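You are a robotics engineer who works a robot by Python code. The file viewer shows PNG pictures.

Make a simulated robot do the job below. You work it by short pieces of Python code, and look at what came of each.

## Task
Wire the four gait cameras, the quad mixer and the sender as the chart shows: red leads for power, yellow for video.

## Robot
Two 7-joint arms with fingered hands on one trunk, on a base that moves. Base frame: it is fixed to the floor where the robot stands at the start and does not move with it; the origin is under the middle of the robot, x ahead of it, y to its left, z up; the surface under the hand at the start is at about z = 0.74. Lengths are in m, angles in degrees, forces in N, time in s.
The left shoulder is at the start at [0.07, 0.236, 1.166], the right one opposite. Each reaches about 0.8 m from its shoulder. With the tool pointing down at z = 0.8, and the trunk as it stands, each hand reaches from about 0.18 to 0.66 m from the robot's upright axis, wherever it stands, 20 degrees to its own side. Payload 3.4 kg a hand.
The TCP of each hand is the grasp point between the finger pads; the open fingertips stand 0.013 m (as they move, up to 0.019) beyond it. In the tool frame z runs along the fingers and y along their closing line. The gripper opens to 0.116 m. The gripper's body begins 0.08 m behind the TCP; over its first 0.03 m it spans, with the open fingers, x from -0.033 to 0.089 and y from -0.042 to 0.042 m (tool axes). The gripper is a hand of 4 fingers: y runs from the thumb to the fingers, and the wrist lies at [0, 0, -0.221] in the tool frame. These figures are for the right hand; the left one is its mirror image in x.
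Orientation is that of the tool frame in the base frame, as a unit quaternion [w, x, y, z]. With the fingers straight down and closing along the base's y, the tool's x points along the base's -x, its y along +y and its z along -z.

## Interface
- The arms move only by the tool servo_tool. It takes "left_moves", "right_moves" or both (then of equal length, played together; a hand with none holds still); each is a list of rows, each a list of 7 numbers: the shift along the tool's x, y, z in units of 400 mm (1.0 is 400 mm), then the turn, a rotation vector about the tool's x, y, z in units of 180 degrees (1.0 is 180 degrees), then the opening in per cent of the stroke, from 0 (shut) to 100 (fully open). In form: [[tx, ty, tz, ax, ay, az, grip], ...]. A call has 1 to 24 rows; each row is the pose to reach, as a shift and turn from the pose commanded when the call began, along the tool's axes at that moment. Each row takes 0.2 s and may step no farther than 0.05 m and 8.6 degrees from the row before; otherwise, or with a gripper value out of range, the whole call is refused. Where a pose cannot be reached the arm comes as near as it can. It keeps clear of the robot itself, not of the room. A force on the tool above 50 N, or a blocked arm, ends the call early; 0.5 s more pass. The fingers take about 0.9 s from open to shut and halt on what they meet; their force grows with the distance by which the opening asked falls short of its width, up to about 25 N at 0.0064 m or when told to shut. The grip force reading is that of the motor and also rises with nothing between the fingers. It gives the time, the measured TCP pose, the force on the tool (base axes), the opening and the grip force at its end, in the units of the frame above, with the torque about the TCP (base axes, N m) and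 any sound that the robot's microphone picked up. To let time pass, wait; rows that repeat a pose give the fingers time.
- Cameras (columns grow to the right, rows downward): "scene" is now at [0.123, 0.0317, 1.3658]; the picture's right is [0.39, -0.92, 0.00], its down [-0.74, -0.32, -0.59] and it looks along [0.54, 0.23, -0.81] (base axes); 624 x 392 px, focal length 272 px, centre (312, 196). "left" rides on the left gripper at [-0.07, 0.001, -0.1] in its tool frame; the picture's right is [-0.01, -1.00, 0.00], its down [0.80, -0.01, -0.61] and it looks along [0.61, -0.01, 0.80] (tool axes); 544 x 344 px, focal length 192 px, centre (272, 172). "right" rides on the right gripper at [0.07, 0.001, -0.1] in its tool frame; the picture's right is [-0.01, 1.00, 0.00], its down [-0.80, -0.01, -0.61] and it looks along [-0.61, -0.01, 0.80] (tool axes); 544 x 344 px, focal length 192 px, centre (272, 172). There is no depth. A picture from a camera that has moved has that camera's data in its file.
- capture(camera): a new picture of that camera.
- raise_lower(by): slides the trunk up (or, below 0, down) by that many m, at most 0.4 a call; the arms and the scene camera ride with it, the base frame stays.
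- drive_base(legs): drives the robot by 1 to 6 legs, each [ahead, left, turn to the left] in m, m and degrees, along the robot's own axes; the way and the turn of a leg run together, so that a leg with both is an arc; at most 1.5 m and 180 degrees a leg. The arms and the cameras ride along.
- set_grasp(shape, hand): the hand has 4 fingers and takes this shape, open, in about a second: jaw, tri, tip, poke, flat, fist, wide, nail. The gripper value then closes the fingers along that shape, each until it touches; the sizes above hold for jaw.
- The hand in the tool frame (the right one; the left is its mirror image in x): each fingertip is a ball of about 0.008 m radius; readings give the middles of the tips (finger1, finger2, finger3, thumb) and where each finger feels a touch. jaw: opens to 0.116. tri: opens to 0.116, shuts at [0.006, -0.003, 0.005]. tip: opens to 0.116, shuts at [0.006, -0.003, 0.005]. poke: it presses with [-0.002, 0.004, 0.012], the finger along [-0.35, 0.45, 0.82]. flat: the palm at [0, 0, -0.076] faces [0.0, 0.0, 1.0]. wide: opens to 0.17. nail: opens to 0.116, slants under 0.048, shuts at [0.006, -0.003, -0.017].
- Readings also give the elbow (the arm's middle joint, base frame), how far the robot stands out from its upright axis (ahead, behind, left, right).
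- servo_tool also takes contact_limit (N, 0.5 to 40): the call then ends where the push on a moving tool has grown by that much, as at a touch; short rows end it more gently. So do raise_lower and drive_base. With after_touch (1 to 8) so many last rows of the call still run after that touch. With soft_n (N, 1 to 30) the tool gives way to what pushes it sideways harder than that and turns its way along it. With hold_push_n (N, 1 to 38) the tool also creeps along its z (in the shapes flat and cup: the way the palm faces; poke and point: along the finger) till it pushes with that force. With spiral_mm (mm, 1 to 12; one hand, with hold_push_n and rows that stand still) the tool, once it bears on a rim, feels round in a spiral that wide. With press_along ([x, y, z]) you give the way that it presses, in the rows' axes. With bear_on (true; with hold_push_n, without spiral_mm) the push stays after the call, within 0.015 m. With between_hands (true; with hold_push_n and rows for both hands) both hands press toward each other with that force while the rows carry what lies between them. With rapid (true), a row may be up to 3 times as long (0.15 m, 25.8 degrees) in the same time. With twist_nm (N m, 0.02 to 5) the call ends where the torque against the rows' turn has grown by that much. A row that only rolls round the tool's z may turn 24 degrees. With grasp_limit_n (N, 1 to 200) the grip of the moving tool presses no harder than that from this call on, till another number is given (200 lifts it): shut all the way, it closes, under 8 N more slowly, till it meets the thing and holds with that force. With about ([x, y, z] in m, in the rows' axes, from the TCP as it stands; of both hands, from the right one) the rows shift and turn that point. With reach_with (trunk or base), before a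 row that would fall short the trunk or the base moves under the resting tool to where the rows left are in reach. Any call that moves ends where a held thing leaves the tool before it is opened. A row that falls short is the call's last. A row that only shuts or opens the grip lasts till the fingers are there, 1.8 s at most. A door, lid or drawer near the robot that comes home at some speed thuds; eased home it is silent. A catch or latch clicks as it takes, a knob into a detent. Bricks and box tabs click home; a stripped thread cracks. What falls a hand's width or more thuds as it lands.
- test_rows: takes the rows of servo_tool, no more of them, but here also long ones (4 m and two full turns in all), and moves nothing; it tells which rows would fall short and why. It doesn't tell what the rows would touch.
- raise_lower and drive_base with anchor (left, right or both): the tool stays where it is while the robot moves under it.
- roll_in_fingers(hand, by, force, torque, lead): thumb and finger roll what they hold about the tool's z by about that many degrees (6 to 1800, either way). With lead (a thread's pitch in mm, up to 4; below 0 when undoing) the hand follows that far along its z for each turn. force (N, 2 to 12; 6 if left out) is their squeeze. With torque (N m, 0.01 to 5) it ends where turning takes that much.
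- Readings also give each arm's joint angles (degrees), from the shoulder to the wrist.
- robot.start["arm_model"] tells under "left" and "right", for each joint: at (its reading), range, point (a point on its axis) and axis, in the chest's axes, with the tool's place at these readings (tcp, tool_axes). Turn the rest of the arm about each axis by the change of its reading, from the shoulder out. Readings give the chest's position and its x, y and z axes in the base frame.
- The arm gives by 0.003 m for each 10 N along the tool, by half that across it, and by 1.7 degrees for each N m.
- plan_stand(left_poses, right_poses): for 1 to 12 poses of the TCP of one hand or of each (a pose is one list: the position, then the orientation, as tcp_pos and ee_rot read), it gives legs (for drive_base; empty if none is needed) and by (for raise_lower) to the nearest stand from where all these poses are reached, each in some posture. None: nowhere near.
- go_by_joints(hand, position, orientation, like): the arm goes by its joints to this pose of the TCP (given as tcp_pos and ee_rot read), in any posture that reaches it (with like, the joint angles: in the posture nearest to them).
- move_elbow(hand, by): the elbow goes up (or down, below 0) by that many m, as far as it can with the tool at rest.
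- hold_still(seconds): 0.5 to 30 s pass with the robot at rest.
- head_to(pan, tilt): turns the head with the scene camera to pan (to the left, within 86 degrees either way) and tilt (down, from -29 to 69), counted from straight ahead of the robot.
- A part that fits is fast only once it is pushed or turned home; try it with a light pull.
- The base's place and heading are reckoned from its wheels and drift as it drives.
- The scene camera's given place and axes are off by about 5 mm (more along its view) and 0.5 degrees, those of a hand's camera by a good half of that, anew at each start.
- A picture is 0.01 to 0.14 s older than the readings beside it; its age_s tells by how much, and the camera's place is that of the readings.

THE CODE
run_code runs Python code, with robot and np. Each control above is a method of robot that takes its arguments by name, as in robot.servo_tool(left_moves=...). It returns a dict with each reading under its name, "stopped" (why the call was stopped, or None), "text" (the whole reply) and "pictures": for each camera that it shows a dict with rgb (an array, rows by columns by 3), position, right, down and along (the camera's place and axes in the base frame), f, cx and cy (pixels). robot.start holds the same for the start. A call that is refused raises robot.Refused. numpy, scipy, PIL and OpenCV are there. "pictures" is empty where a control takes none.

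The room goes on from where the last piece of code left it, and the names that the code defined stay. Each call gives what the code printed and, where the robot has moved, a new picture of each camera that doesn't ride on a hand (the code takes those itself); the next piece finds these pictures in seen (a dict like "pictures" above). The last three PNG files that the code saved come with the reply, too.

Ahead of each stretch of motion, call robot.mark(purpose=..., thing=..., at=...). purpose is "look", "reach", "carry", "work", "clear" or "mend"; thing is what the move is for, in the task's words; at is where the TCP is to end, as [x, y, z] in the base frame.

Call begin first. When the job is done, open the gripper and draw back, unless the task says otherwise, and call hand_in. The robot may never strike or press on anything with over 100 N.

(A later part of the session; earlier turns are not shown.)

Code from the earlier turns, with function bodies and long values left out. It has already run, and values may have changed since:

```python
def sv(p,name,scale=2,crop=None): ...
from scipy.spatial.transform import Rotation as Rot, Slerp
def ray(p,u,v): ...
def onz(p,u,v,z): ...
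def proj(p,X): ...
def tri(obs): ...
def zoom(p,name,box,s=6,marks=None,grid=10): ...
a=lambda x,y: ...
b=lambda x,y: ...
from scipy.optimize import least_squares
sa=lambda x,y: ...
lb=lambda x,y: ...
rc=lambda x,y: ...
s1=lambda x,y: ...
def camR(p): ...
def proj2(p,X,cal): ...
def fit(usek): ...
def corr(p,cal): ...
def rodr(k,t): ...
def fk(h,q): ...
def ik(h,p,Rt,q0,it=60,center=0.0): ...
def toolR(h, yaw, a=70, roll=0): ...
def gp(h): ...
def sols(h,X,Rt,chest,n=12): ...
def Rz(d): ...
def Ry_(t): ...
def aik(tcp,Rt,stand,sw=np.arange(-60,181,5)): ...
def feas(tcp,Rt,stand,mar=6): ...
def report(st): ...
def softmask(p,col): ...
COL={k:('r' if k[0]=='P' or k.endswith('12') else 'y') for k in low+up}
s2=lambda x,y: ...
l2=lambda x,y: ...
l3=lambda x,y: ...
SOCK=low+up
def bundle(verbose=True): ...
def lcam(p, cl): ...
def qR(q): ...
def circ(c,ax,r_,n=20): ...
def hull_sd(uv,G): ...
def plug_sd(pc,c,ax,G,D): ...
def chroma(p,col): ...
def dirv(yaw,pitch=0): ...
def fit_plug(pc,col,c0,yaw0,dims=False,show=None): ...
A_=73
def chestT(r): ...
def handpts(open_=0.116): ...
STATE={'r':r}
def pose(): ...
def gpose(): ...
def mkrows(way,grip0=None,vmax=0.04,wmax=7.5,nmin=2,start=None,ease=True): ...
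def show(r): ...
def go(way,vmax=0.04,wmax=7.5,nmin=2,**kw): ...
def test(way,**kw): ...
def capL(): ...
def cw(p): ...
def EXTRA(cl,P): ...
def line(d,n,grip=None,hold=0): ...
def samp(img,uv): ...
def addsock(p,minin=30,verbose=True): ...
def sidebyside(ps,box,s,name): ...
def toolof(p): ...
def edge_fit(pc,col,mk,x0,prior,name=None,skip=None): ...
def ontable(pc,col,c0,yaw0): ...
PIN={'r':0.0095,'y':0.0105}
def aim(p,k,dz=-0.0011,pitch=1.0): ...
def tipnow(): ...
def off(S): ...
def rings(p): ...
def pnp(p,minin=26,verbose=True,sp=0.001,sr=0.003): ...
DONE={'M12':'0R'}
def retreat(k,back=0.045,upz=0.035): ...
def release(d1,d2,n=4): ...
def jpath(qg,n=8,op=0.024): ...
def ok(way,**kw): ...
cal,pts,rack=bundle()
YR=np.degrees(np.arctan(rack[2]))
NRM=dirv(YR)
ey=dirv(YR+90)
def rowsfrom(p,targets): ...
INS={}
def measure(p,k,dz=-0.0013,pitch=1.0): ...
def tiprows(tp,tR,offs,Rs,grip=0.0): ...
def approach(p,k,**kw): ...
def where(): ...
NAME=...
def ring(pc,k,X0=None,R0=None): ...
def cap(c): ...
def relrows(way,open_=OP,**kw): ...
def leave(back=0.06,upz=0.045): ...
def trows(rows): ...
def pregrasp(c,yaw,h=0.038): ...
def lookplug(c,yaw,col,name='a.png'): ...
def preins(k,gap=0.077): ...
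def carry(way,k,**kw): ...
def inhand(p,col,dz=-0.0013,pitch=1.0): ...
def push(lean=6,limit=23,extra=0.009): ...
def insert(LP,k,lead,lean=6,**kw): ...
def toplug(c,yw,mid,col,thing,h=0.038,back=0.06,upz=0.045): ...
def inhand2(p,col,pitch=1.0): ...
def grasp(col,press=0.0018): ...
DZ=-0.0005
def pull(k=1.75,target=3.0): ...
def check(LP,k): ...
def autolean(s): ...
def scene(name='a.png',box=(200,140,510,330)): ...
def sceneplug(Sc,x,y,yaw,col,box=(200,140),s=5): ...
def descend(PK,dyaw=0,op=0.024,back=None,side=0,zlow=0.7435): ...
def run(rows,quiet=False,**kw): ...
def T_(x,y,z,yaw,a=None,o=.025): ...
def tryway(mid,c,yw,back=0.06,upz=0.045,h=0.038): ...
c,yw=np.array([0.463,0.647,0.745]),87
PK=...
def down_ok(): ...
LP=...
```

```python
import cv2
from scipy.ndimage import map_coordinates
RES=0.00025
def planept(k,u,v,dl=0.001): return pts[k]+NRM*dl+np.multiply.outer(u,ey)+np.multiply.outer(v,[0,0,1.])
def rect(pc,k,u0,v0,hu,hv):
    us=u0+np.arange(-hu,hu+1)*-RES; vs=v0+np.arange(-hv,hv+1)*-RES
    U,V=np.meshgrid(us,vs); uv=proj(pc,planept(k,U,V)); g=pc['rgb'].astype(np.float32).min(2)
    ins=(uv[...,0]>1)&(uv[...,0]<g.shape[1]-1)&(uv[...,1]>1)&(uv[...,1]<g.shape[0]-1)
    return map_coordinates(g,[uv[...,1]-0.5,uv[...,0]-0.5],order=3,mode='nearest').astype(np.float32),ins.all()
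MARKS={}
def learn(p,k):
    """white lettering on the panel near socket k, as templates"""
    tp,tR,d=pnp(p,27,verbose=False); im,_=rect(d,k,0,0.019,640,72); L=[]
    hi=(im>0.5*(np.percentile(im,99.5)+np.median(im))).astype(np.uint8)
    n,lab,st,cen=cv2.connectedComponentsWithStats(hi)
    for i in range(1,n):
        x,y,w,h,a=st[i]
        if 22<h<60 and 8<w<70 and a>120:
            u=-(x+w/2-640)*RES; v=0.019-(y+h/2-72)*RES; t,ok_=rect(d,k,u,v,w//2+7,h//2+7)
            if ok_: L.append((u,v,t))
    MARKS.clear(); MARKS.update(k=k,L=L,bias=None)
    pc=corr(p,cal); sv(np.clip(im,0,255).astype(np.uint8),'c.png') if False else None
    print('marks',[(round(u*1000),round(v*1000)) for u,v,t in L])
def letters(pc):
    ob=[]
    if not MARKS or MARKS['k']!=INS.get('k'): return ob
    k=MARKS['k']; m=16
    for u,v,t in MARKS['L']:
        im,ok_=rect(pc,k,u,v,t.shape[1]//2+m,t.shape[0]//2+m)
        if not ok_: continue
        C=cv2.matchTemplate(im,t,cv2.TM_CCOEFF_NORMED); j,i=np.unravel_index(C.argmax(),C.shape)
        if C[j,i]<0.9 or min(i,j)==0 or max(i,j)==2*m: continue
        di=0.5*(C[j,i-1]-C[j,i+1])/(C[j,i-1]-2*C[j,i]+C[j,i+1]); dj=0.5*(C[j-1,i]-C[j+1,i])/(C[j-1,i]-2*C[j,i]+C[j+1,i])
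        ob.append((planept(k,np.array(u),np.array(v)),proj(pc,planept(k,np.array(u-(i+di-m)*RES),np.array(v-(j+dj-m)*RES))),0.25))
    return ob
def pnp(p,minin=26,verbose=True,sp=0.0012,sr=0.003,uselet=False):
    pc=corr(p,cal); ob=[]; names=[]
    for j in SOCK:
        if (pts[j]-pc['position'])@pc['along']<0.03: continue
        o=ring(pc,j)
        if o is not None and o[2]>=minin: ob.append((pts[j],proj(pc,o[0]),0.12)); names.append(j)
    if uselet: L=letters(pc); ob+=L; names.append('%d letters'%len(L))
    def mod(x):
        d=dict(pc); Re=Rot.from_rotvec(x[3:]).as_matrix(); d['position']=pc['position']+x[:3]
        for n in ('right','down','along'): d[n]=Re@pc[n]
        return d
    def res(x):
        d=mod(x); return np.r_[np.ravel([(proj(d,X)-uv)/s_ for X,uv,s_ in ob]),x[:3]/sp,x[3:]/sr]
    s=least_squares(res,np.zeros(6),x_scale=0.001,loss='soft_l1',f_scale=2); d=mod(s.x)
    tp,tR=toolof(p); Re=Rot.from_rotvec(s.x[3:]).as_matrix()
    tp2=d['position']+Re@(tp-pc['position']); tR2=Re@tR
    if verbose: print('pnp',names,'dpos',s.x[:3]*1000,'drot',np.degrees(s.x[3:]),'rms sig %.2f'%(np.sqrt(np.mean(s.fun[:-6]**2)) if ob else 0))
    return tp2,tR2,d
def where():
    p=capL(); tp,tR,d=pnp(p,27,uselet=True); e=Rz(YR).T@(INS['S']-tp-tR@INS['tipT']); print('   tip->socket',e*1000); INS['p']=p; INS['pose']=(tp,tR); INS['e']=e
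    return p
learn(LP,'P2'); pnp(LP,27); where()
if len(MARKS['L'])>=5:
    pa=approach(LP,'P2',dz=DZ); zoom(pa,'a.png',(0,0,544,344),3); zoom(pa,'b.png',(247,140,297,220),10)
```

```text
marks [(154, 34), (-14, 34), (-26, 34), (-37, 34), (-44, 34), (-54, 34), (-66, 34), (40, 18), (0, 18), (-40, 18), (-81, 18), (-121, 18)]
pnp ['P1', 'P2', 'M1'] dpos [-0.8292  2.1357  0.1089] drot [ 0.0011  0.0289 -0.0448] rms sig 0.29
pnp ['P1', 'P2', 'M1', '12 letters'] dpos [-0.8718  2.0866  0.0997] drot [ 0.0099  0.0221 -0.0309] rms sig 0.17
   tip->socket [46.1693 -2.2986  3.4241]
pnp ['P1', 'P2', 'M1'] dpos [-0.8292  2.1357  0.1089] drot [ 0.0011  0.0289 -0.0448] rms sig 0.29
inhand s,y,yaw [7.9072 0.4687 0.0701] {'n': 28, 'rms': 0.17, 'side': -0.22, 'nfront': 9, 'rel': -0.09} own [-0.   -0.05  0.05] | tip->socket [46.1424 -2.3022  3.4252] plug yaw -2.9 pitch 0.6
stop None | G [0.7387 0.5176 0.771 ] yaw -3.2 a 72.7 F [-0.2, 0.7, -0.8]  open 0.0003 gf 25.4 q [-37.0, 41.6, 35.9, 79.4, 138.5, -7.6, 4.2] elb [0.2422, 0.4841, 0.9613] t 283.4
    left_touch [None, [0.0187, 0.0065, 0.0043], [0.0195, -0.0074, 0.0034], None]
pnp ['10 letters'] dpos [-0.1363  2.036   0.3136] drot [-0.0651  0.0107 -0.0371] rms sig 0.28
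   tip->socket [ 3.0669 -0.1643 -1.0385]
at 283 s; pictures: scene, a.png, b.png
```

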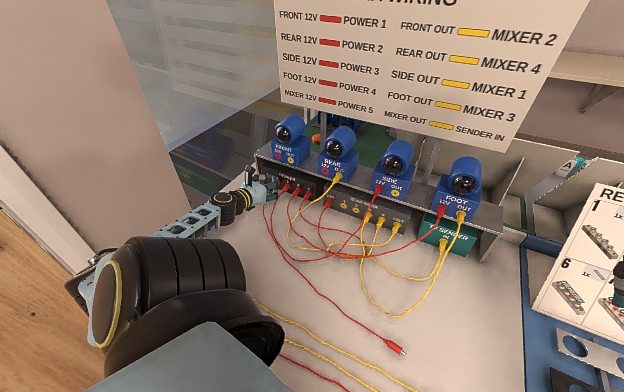

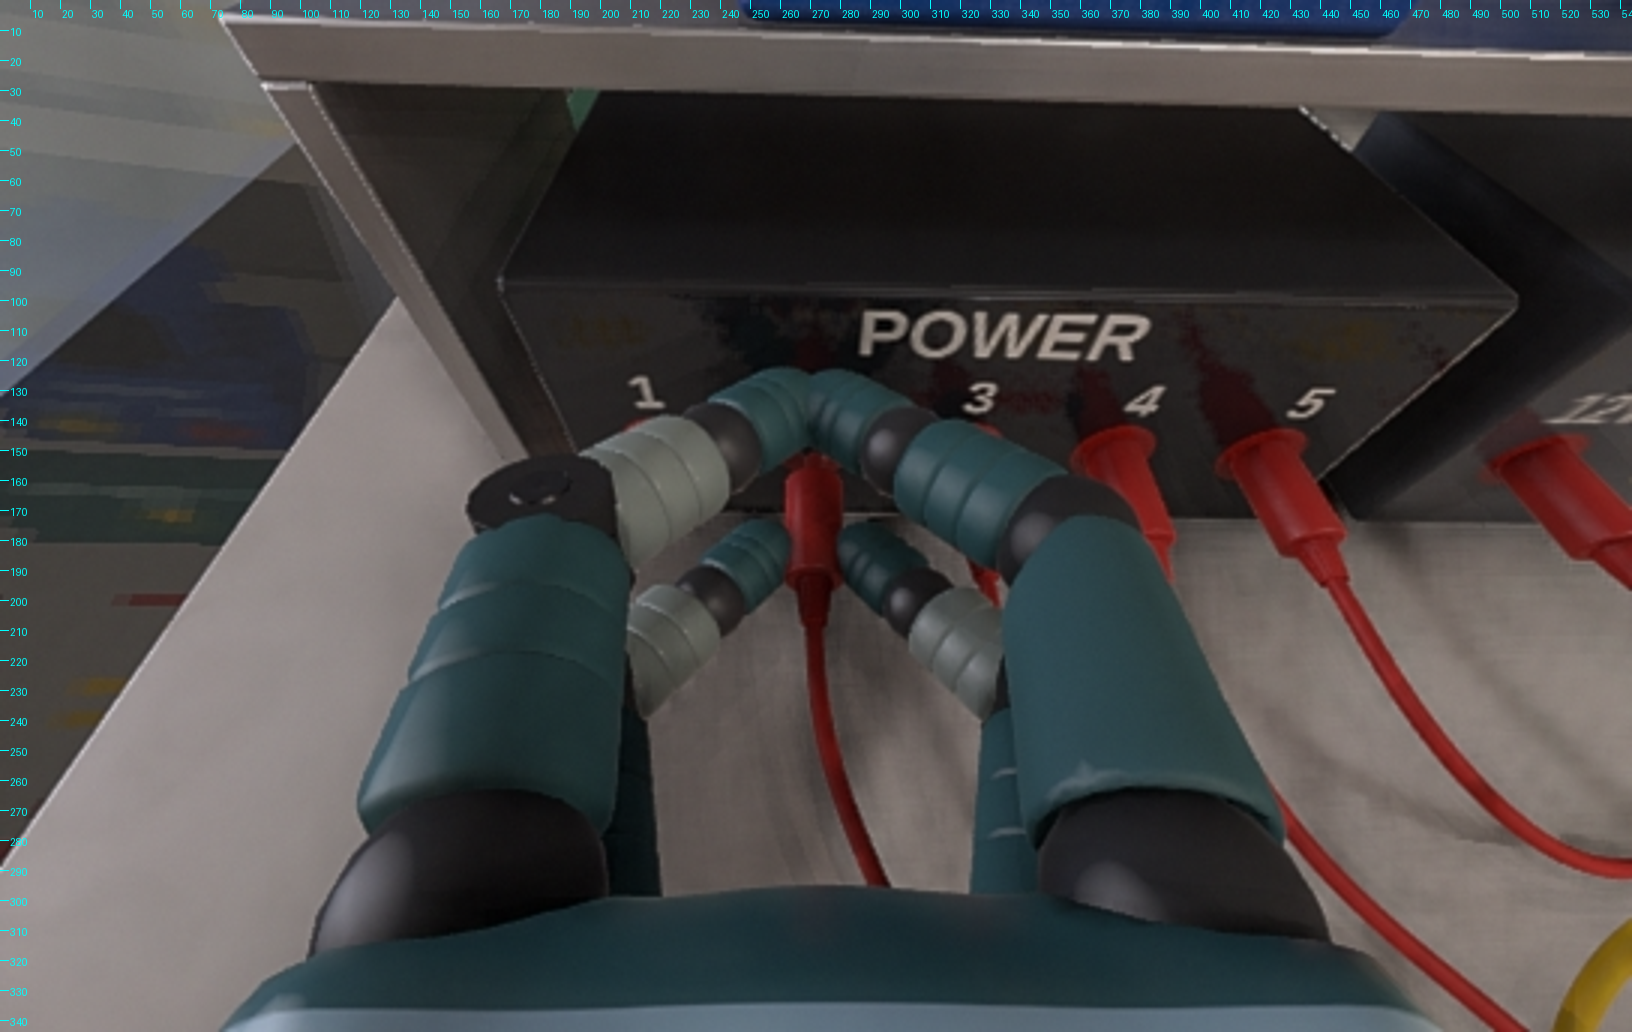

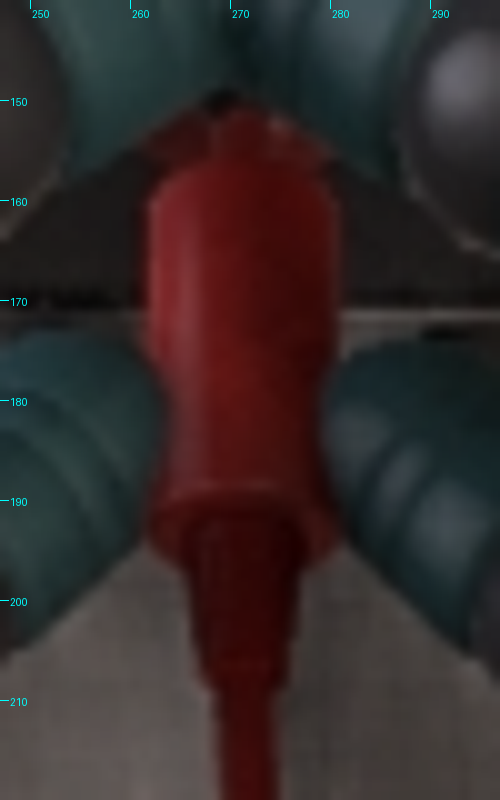

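```python
def finish(pa,k,lead,lean):
    r=push(lean); DONE[k]=lead; pb=where(); F=-(np.array(r['left_contact_force'])@NRM); deep=-INS['e'][0]
    good=deep>PIN[COL[k]]-0.0005 and F>14 and r['left_moment'][1]>0.013*F
    ims=[pa,pb]
    if good: print('PULL',pull()); ims.append(where())
    else: print('NOT SURE',deep,F)
    sidebyside(ims,(247,140,297,220),10,'b.png'); return good
def insert(LP,k,lead,lean=6,**kw):
    learn(LP,k); pa=approach(LP,k,**kw)
    if np.abs(INS['e'][1:]).max()>0.002: print('OFF LINE'); zoom(pa,'b.png',(0,0,544,344),3); INS['pa']=pa; return False
    return finish(pa,k,lead,lean)
print(finish(pa,'P2','6L',autolean(0.0078)))
Sc=scene(name='a.png',box=(200,140,510,392))
```

```text
stop None | G [0.7528 0.5188 0.7703] yaw -3.1 a 74.6 F [-17.3, 1.4, -0.7] [-17.09, 0.83, 0.26] open 0.0007 gf 24.6 q [-29.6, 40.0, 35.2, 74.2, 136.7, -10.8, 1.1] elb [0.2563, 0.4693, 0.9436] t 285.5
    left_touch [None, [0.019, 0.0073, 0.0036], [0.019, -0.0071, 0.0047], None]
    heard snap
   moment [0.01, 0.22, 0.02]
pnp ['7 letters'] dpos [-0.2888  1.7969 -1.0301] drot [0.0707 0.0532 0.0101] rms sig 0.21
   tip->socket [-10.2103  -0.5926  -0.1651]
NOT SURE 0.010210287654019282 17.349920995528002
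False
at 286 s; pictures: scene, b.png, a.png
```

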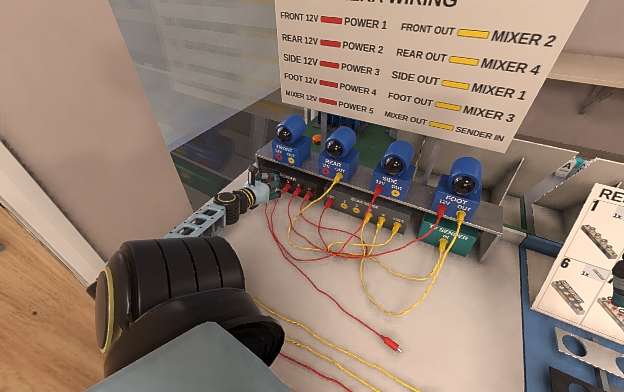

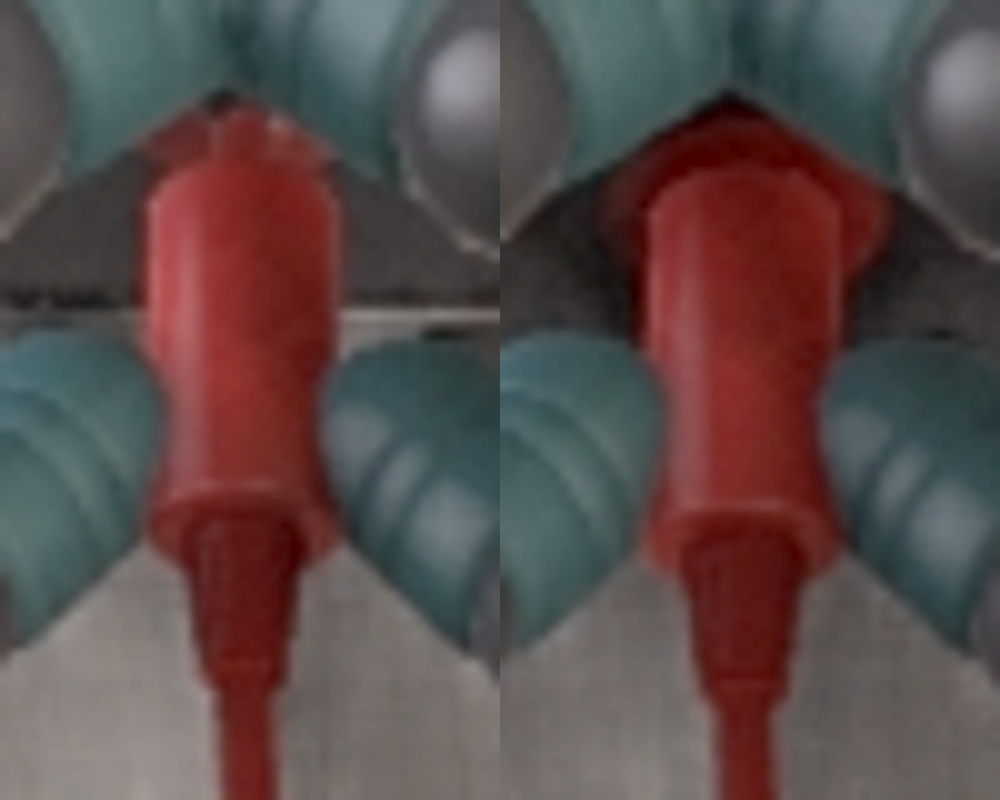

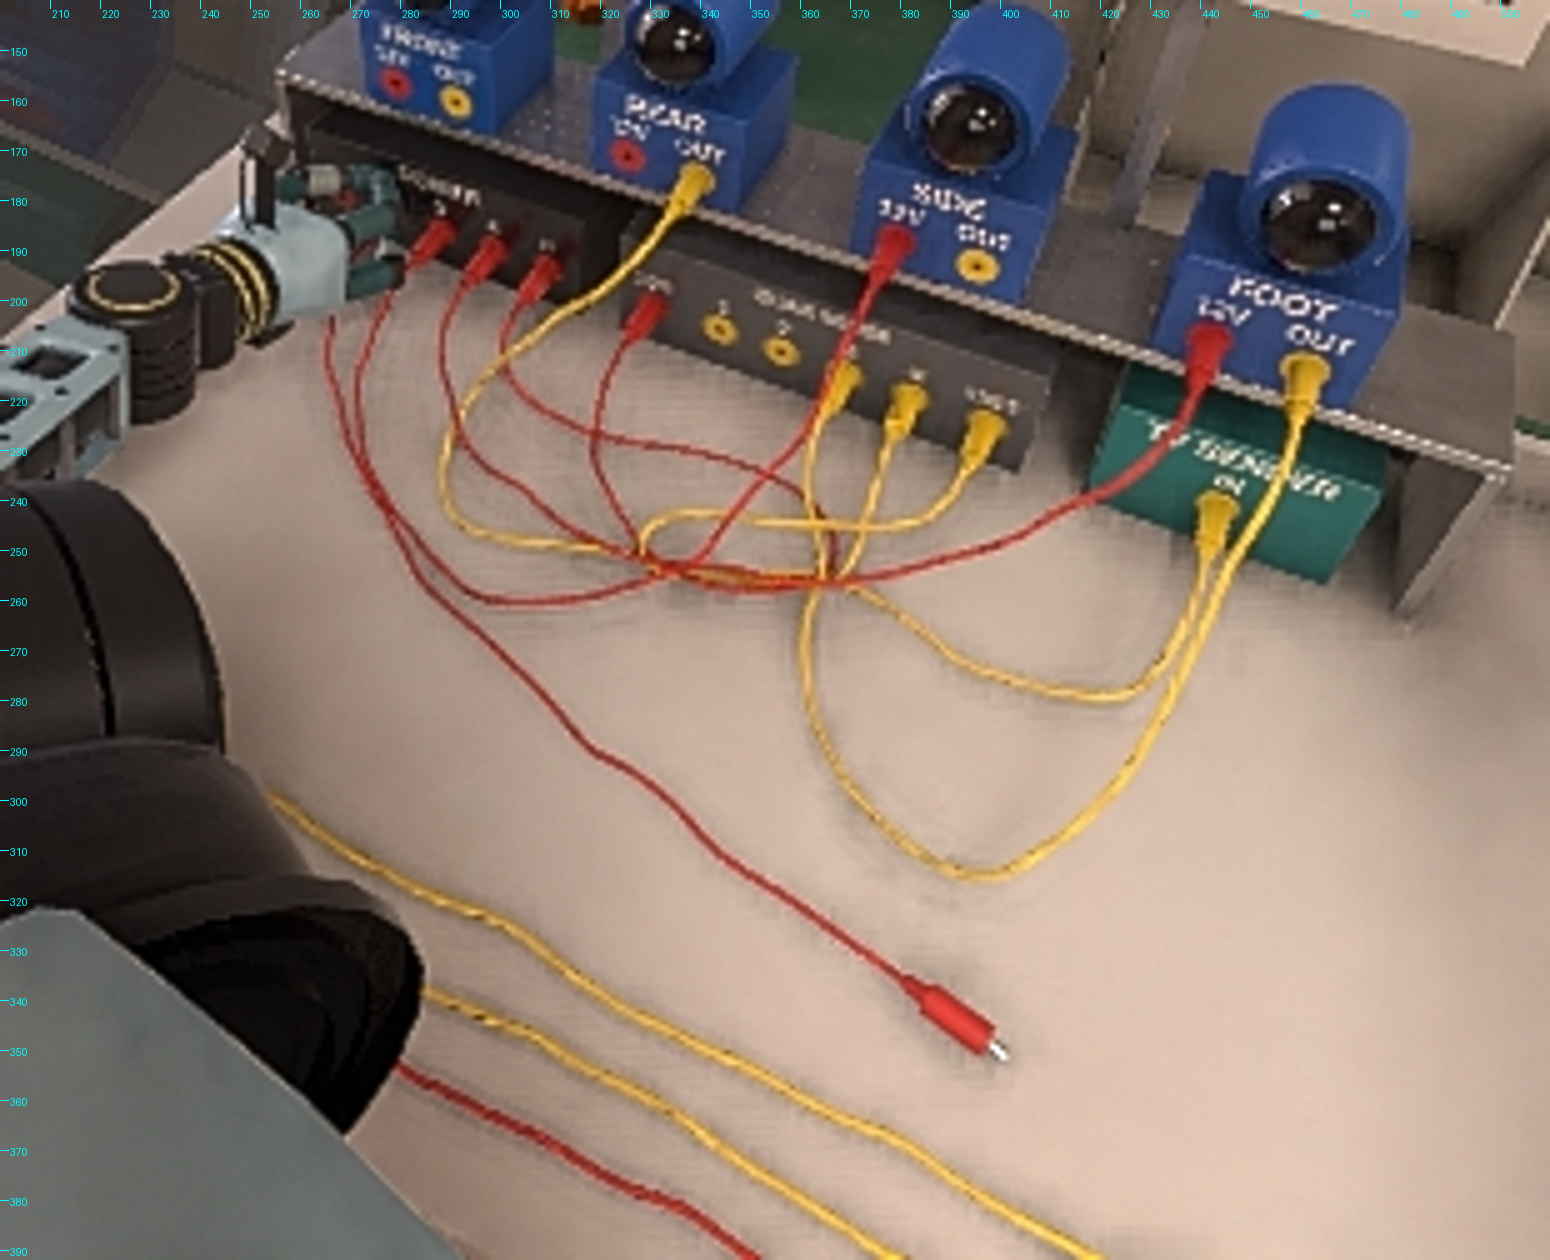

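```python
print(pull()); where()
Sc=scene(name='a.png',box=(200,140,510,392))
c,yw=sceneplug(Sc,955,1020,-108,'r')
for y2 in (yw,yw+10):
  cands=[[T_(.65,.40,.875,0),T_(.60,.22,.885,-25),T_(.50,.09,.86,-70),T_(c[0]+.006,c[1]+.015,.82,y2+5)],
       [T_(.65,.40,.875,5),T_(.61,.2,.88,-20),T_(.50,.06,.85,-70)]]
  for m in cands: tryway(m,c,y2,upz=0.045)
```

```text
stop None | G [0.7505 0.5173 0.7707] yaw -3.3 a 75.1 F [3.4, 1.5, 0.6] [1.83, 2.32, 1.89] open 0.0006 gf 25.3 q [-30.3, 38.7, 36.6, 75.5, 136.3, -11.1, 0.5] elb [0.2531, 0.4653, 0.9432] t 286.4
    left_touch [None, [0.0189, 0.0074, 0.0041], [0.0191, -0.007, 0.0041], None]
3.315595837380961
pnp ['7 letters'] dpos [ 0.0858  1.2751 -1.0445] drot [0.0379 0.0348 0.0499] rms sig 0.19
   tip->socket [-8.9707 -0.0172 -0.7686]
scene plug [0.4366 0.0531 0.745 ] -103.8 0.16
too long 25
too long 26
24 left hand would fall short: row 18 (row 18: joint 1, 5 at its end (1 is at the shoulder); short by 0.024 m and 7.0 degrees; another posture of the arm reaches the last pose; with reach_with the robot 
too long 25
at 286 s; pictures: scene, a.png
```

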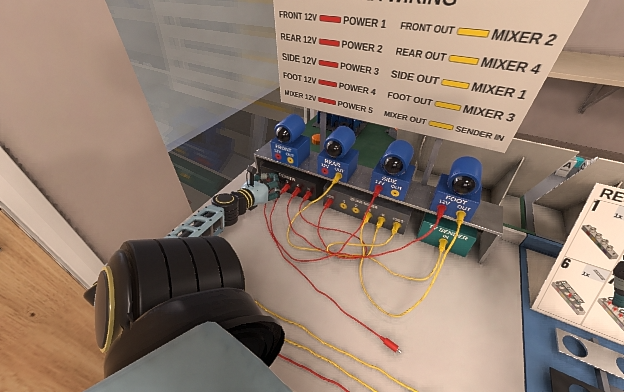

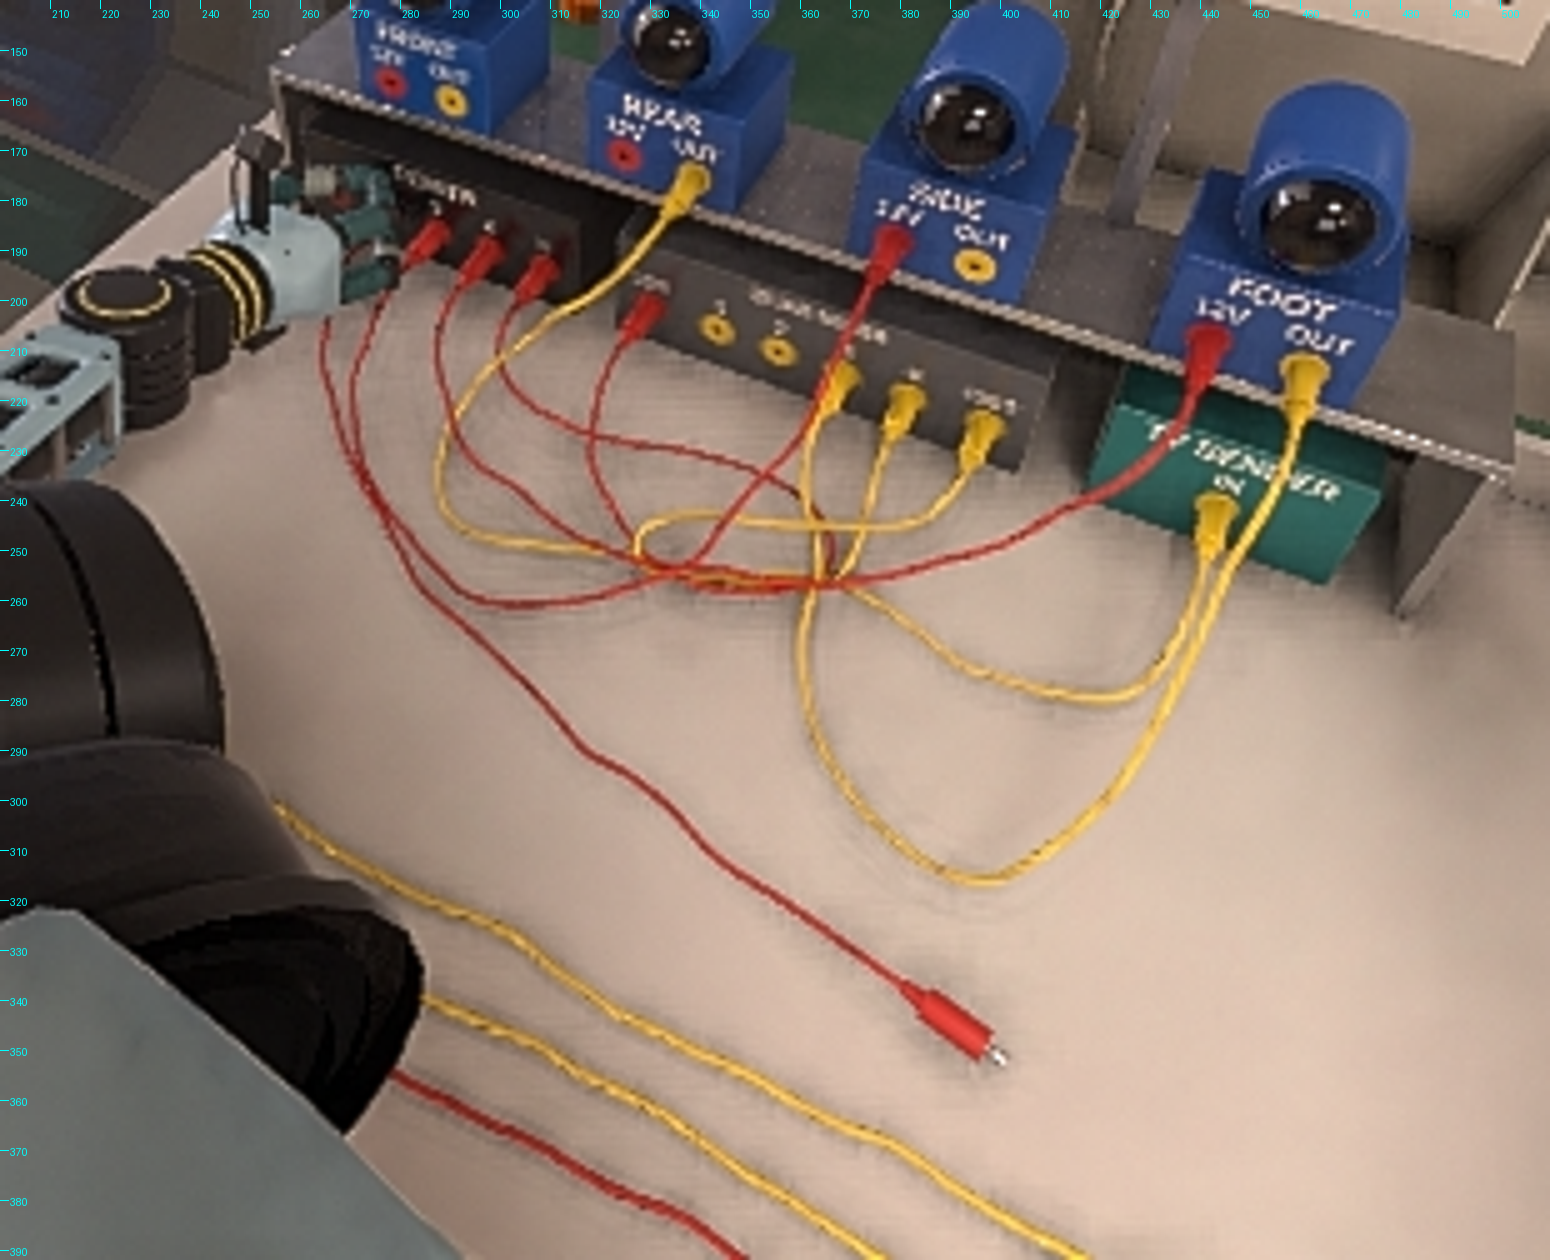

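```python
def toplug(c,yw,mid,col,thing,h=0.038,back=0.06,upz=0.045,dyaw=0,**kw):
    way=leave(back,upz)+mid+[(pregrasp(c,yw,h),toolR('left',yw+dyaw,A_),0.025)]
    rows=relrows(way,**kw)
    if not trows(rows): return None
    robot.mark(purpose='reach',thing=thing,at=list(c+[0,0,0.02]))
    run(rows); return lookplug(c,yw,col)
def tryway(mid,c,yw,back=0.06,upz=0.045,h=0.038,dyaw=0,**kw):
    return trows(relrows(leave(back,upz)+mid+[(pregrasp(c,yw,h),toolR('left',yw+dyaw,A_),0.025)],**kw))
cands=[[T_(.65,.39,.875,0),T_(.61,.2,.885,-25),T_(.51,.07,.85,-70)],
       [T_(.65,.39,.875,0),T_(.61,.19,.885,-30),T_(.51,.06,.845,-75)],
       [T_(.65,.39,.872,0),T_(.60,.19,.875,-25),T_(.50,.06,.835,-72)],
       [T_(.65,.39,.872,0),T_(.61,.19,.88,-28),T_(.50,.05,.83,-72)]]
for m in cands: tryway(m,c,yw,upz=0.045,vmax=0.045,wmax=8.1)
```

```text
too long 26
too long 25
too long 26
too long 26
at 286 s; pictures: none, as the robot has not moved
```

```python
def rebase(rows,b):
    tb=np.array(b[:3]); Rb=Rot.from_rotvec(np.array(b[3:6])*np.pi)
    return [[float(v) for v in np.r_[Rb.inv().apply(np.array(r[:3])-tb),(Rb.inv()*Rot.from_rotvec(np.array(r[3:6])*np.pi)).as_rotvec()/np.pi,r[6]]] for r in rows]
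def trows(rows):
    n=len(rows)
    if n>24: idx=np.unique(np.round(np.linspace(2,n-1,24)).astype(int)); rows=[rows[i] for i in idx]
    t=robot.test_rows(left_moves=rows)['text'].split('\n')[0]; print(n,t[:200]); return t.startswith('every row')
def runlong(rows,cut=5):
    if len(rows)<=24: return run(rows)
    cut=max(cut,len(rows)-24); r=run(rows[:cut],quiet=True)
    if r['stopped']: show(r); return r
    return run(rebase(rows[cut:],rows[cut-1]))
def toplug(c,yw,mid,col,thing,h=0.038,back=0.06,upz=0.045,dyaw=0,**kw):
    way=leave(back,upz)+mid+[(pregrasp(c,yw,h),toolR('left',yw+dyaw,A_),0.025)]
    rows=relrows(way,**kw)
    if not trows(rows): return None
    robot.mark(purpose='reach',thing=thing,at=list(c+[0,0,0.02]))
    runlong(rows); return lookplug(c,yw,col)
for m in cands: tryway(m,c,yw,upz=0.045,vmax=0.045,wmax=8.1)
```

```text
26 every row is in reach
25 every row is in reach
26 every row is in reach
26 every row is in reach
at 286 s; pictures: scene
```

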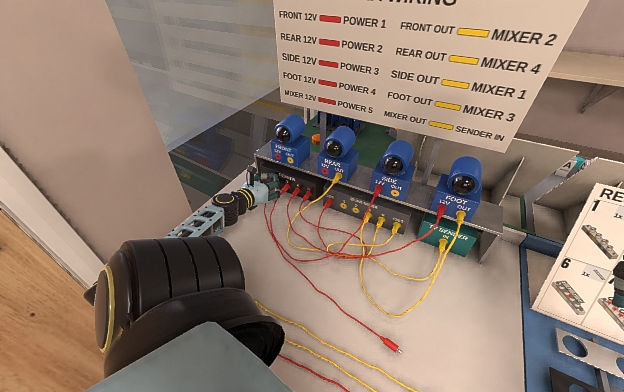

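```python
runlong.__defaults__=(2,)
PK=toplug(c,yw,cands[1],'r','red lead for REAR 12V',upz=0.045,vmax=0.045,wmax=8.1)
```

```text
25 every row is in reach
stop None | G [0.4364 0.0608 0.7828] yaw -104.1 a 73.0 F [-0.3, -0.7, 0.5]  open 0.0245 gf 0.1 q [-26.2, 61.0, -10.2, 113.2, 134.8, -44.2, -13.0] elb [0.3163, 0.4878, 0.9947] t 292.6
plug [0.4355 0.0503 0.745 ] -104.2 {'n': 41, 'rms': 0.12, 'side': -0.07, 'nfront': 9, 'rel': -0.19} | coarse [0.4359 0.0512 0.745 ] -104.1 G [0.4352 0.0601 0.7829]
at 293 s; pictures: scene, a.png
```

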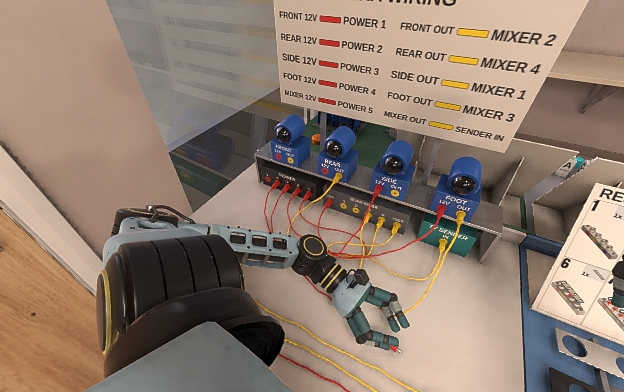

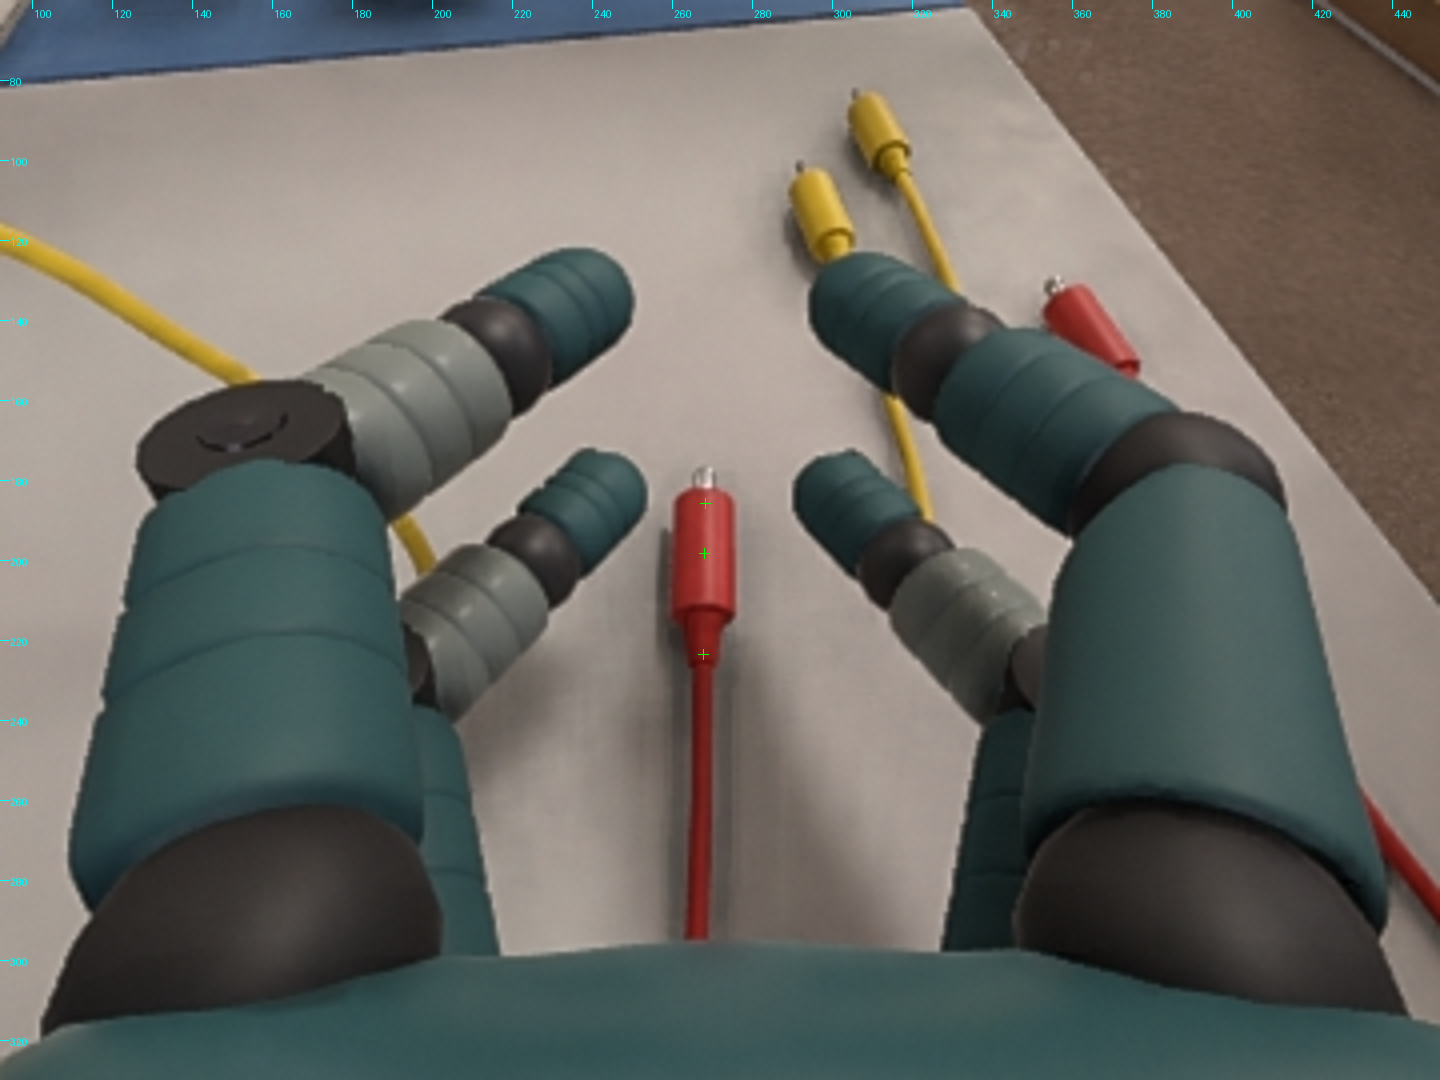

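```python
def grasp(col,press=0.0015):
    p_,R_=pose(); d=[float(v) for v in R_.T@np.array([0,0,-press])/0.4]
    r=run([d+[0,0,0,STATE['grip']],d+[0,0,0,0]])
    t=np.array(r['left_fingertips'])
    if t[1,1]-t[2,1]>0.0275: r=run([[0,0,0,0,0,0,0]]*2); t=np.array(r['left_fingertips'])
    print('   tips',r['left_fingertips'])
    p=capL(); c,ax,x,info=inhand(p,col,DZ,0); print('   inhand',x*1000,info,inhand2(p,col,0)[0]); INS['pg']=p; INS['sg']=x[0]
    return 0.019<t[1,1]-t[2,1]<0.028 and 0.003<x[0]<0.0115
def carry(way,k,**kw):
    rows=mkrows(way,**kw)
    if not trows(rows): return None
    robot.mark(purpose='carry',thing=('red' if COL[k]=='r' else 'yellow')+' lead to '+NAME[k],at=list(pts[k]-NRM*0.021+[0,0,0.018]))
    runlong(rows); p=capL(); pc=corr(p,cal)
    zoom(p,'a.png',(0,0,544,344),3,marks=[proj(pc,pts[k])],grid=20); return p
r=descend(PK)
if down_ok() and grasp('r'):
    X,R=gpose(); k='REAR12'
    for mid in ([T_(.52,.07,.84,-72,o=0),T_(.615,.19,.885,-28,o=0),T_(.665,.32,.895,-3,o=0)],[T_(.53,.06,.835,-72,o=0),T_(.63,.18,.885,-25,o=0),T_(.67,.32,.893,0,o=0)]):
        way=[(X+[0.006,0.008,0.026],R,0)]+mid+[(preins(k),toolR('left',YR,A_),0)]
        LP=carry(way,k,vmax=0.04)
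        if LP is not None: check(LP,k); break
else: zoom(capL(),'a.png',(92,60,452,330),3)
```

```text
stop stopped in row 9 (left hand): the force on the tool changed by as much as was asked; the commanded pose now lies on the row's line, as far along as the tool got | G [0.4386 0.0606 0.7476] yaw -104.1 a 72.6 F [-1.0, 0.6, 1.4]  open 0.0244 gf 0.1 q [-21.5, 55.7, -15.2, 106.1, 131.7, -47.0, -15.7] elb [0.3113, 0.4715, 0.9712] t 295.6
    left_touch [None, None, [0.0259, -0.0204, 0.0062], None]
    stopped in row 9 (left hand) the force on the tool changed by as much as was asked; the commanded pose now lies on the row's line, as far along as the tool got
stop None | G [0.4385 0.0611 0.7482] yaw -104.1 a 72.9 F [-1.8, 0.2, 5.3]  open 0.0002 gf 25.2 q [-21.4, 55.4, -15.2, 105.8, 131.8, -47.3, -15.9] elb [0.311, 0.4719, 0.9692] t 297.4
    left_touch [None, [0.0191, 0.0048, 0.0042], [0.0198, -0.011, 0.0082], None]
   tips [[-0.0188, 0.0061, 0.0062], [0.0198, 0.0099, 0.0047], [0.0182, -0.0144, 0.0043], [-0.0181, -0.0038, 0.0056]]
   inhand [ 8.126  -1.9864  0.215 ] {'n': 29, 'rms': 0.33, 'side': -0.03, 'nfront': 9, 'rel': -0.56} [ 6.35 -1.98  0.62  1.6  -0.17]
17 every row is in reach
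stop None | G [0.6859 0.3492 0.877 ] yaw -2.7 a 72.9 F [0.4, -0.3, 0.2]  open 0.0002 gf 24.9 q [-61.4, 49.5, 39.1, 126.8, 163.4, 34.7, -7.0] elb [0.2249, 0.5221, 1.0315] t 301.5
    left_touch [None, [0.0195, 0.0051, 0.0039], [0.0191, -0.0088, 0.0054], None]
s at grasp 8.13 now 8.47 size fit [ 3.29 -1.5   1.57  5.61  0.2 ]
pnp ['P1', 'FRONT12', 'FRONTOUT', 'REAR12', 'SIDEOUT'] dpos [-1.6532  1.3363  1.1805] drot [-0.0794 -0.0077  0.0091] rms sig 0.89
inhand s,y,yaw [ 8.468  -1.9093  1.2746] {'n': 27, 'rms': 0.41, 'side': -0.54, 'nfront': 9, 'rel': 0.02} own [-0.   -0.07 -0.01] | tip->socket [46.1529  0.1684  1.6902] plug yaw -1.5 pitch 1.0
at 302 s; pictures: scene, a.png, b.png
```

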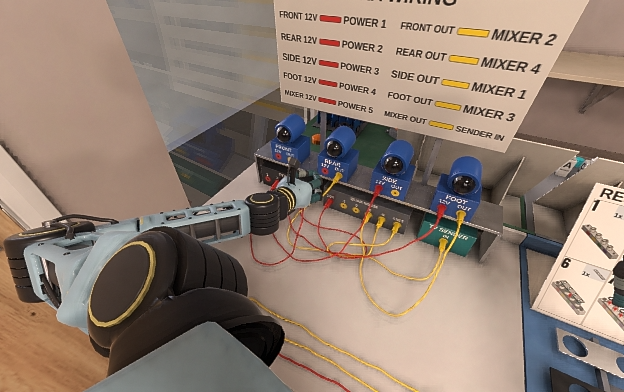

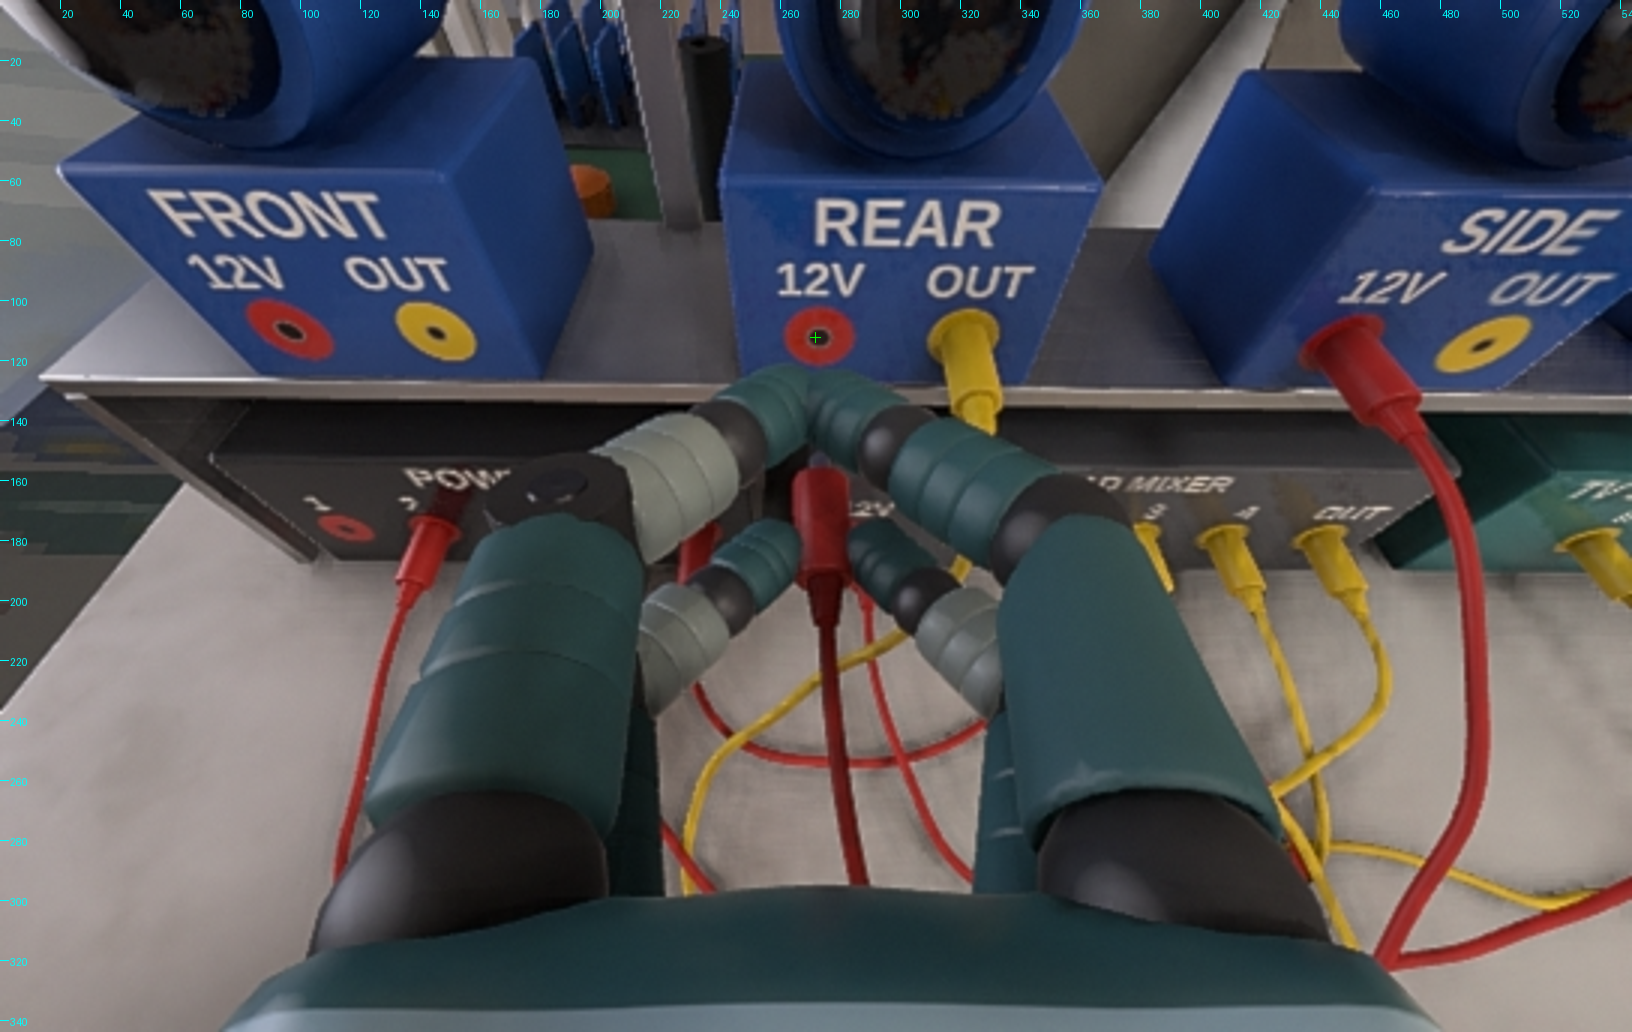

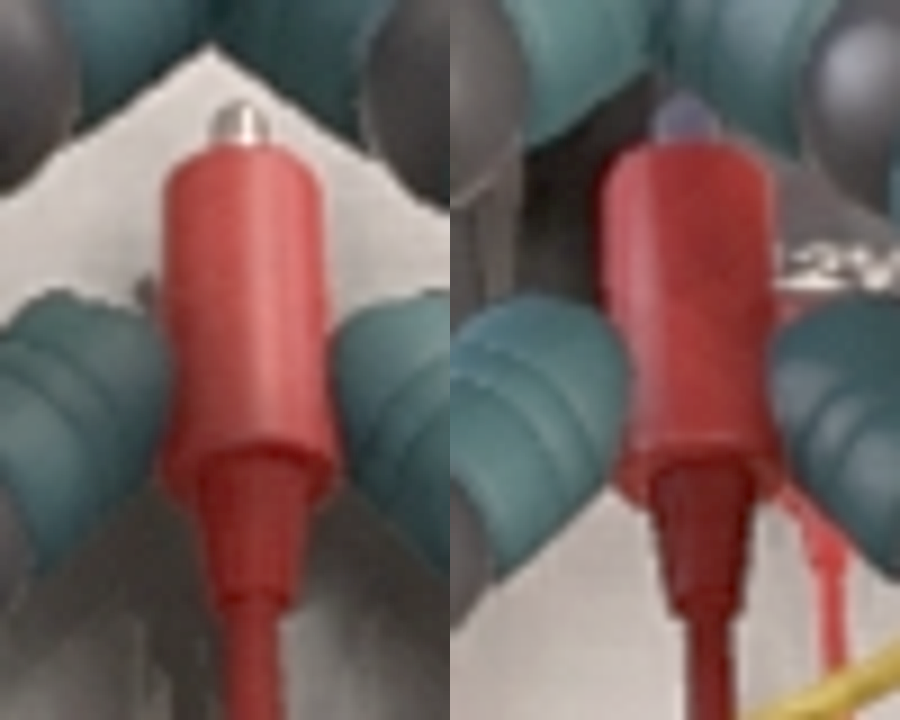

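```python
def finish(pa,k,lead,lean):
    r=push(lean); DONE[k]=lead; pb=where(); F=-(np.array(r['left_contact_force'])@NRM); deep=-INS['e'][0]
    good=deep>PIN[COL[k]]-0.0005 and F>13 and (r['left_moment'][1]>0.013*F or 'snap' in r['text'])
    ims=[pa,pb]
    if good: print('PULL',pull()); ims.append(where())
    else: print('NOT SURE',deep,F)
    sidebyside(ims,(247,140,297,220),10,'b.png'); return good
print(insert(LP,k,'6R',lean=autolean(0.008),dz=DZ))
Sc=scene(name='a.png',box=(200,140,510,392))
```

```text
marks [(152, 33), (140, 33), (127, 33), (116, 33), (-4, 33), (-16, 33), (-28, 33), (-40, 33), (154, 18), (127, 18), (116, 18), (107, 18), (8, 18), (1, 18), (-8, 18), (-35, 18), (-46, 18), (-55, 19), (-153, 18)]
pnp ['P1', 'FRONT12', 'FRONTOUT', 'REAR12', 'SIDEOUT'] dpos [-1.6532  1.3363  1.1805] drot [-0.0794 -0.0077  0.0091] rms sig 0.89
inhand s,y,yaw [ 8.468  -1.9093  1.2746] {'n': 27, 'rms': 0.41, 'side': -0.54, 'nfront': 9, 'rel': 0.02} own [-0.   -0.07 -0.01] | tip->socket [46.1529  0.1684  1.6902] plug yaw -1.5 pitch 1.0
stop None | G [0.7268 0.3489 0.8795] yaw -4.1 a 72.9 F [0.1, 0.1, -0.4]  open 0.0002 gf 24.6 q [-59.9, 59.7, 38.3, 118.5, 164.2, 33.3, -0.5] elb [0.2719, 0.525, 1.0512] t 302.9
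    left_touch [None, [0.0178, 0.0057, 0.0042], [0.0195, -0.0092, 0.0045], None]
pnp ['FRONT12', 'FRONTOUT', 'SIDEOUT', '16 letters'] dpos [0.0196 1.39   0.0581] drot [-0.1299  0.2824  0.0154] rms sig 0.52
   tip->socket [ 4.2973 -0.6543 -0.6196]
stop None | G [0.7421 0.3466 0.8782] yaw -4.3 a 78.3 F [-16.5, 0.5, 0.1] [-16.57, 2.66, 0.29] open 0.0002 gf 24.7 q [-50.8, 58.7, 29.8, 113.6, 151.5, 31.5, 7.0] elb [0.2787, 0.519, 1.028] t 305.1
    left_touch [None, [0.0191, 0.0048, 0.0043], [0.0189, -0.0096, 0.0042], None]
    heard snap
   moment [0.06, 0.35, -0.02]
pnp ['P1', 'FRONT12', 'FRONTOUT', '12 letters'] dpos [-0.3412  1.7873  1.1666] drot [0.0667 0.1007 0.1188] rms sig 0.80
   tip->socket [-10.4386   0.1287  -2.3384]
stop None | G [0.7409 0.3455 0.8783] yaw -4.2 a 78.9 F [3.2, 1.3, 0.5] [1.61, 2.5, 1.64] open 0.0002 gf 24.7 q [-51.2, 57.0, 30.3, 114.7, 150.0, 31.6, 6.9] elb [0.2704, 0.5146, 1.0236] t 306.0
    left_touch [None, [0.0187, 0.0053, 0.0043], [0.0185, -0.0091, 0.0038], None]
PULL 3.1264926640333823
pnp ['FRONT12', 'FRONTOUT', '13 letters'] dpos [-1.0514 -0.12    0.3338] drot [-0.009   0.2608 -0.0093] rms sig 0.64
   tip->socket [-8.9936  0.4756 -2.4897]
True
at 306 s; pictures: scene, b.png, a.png
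```

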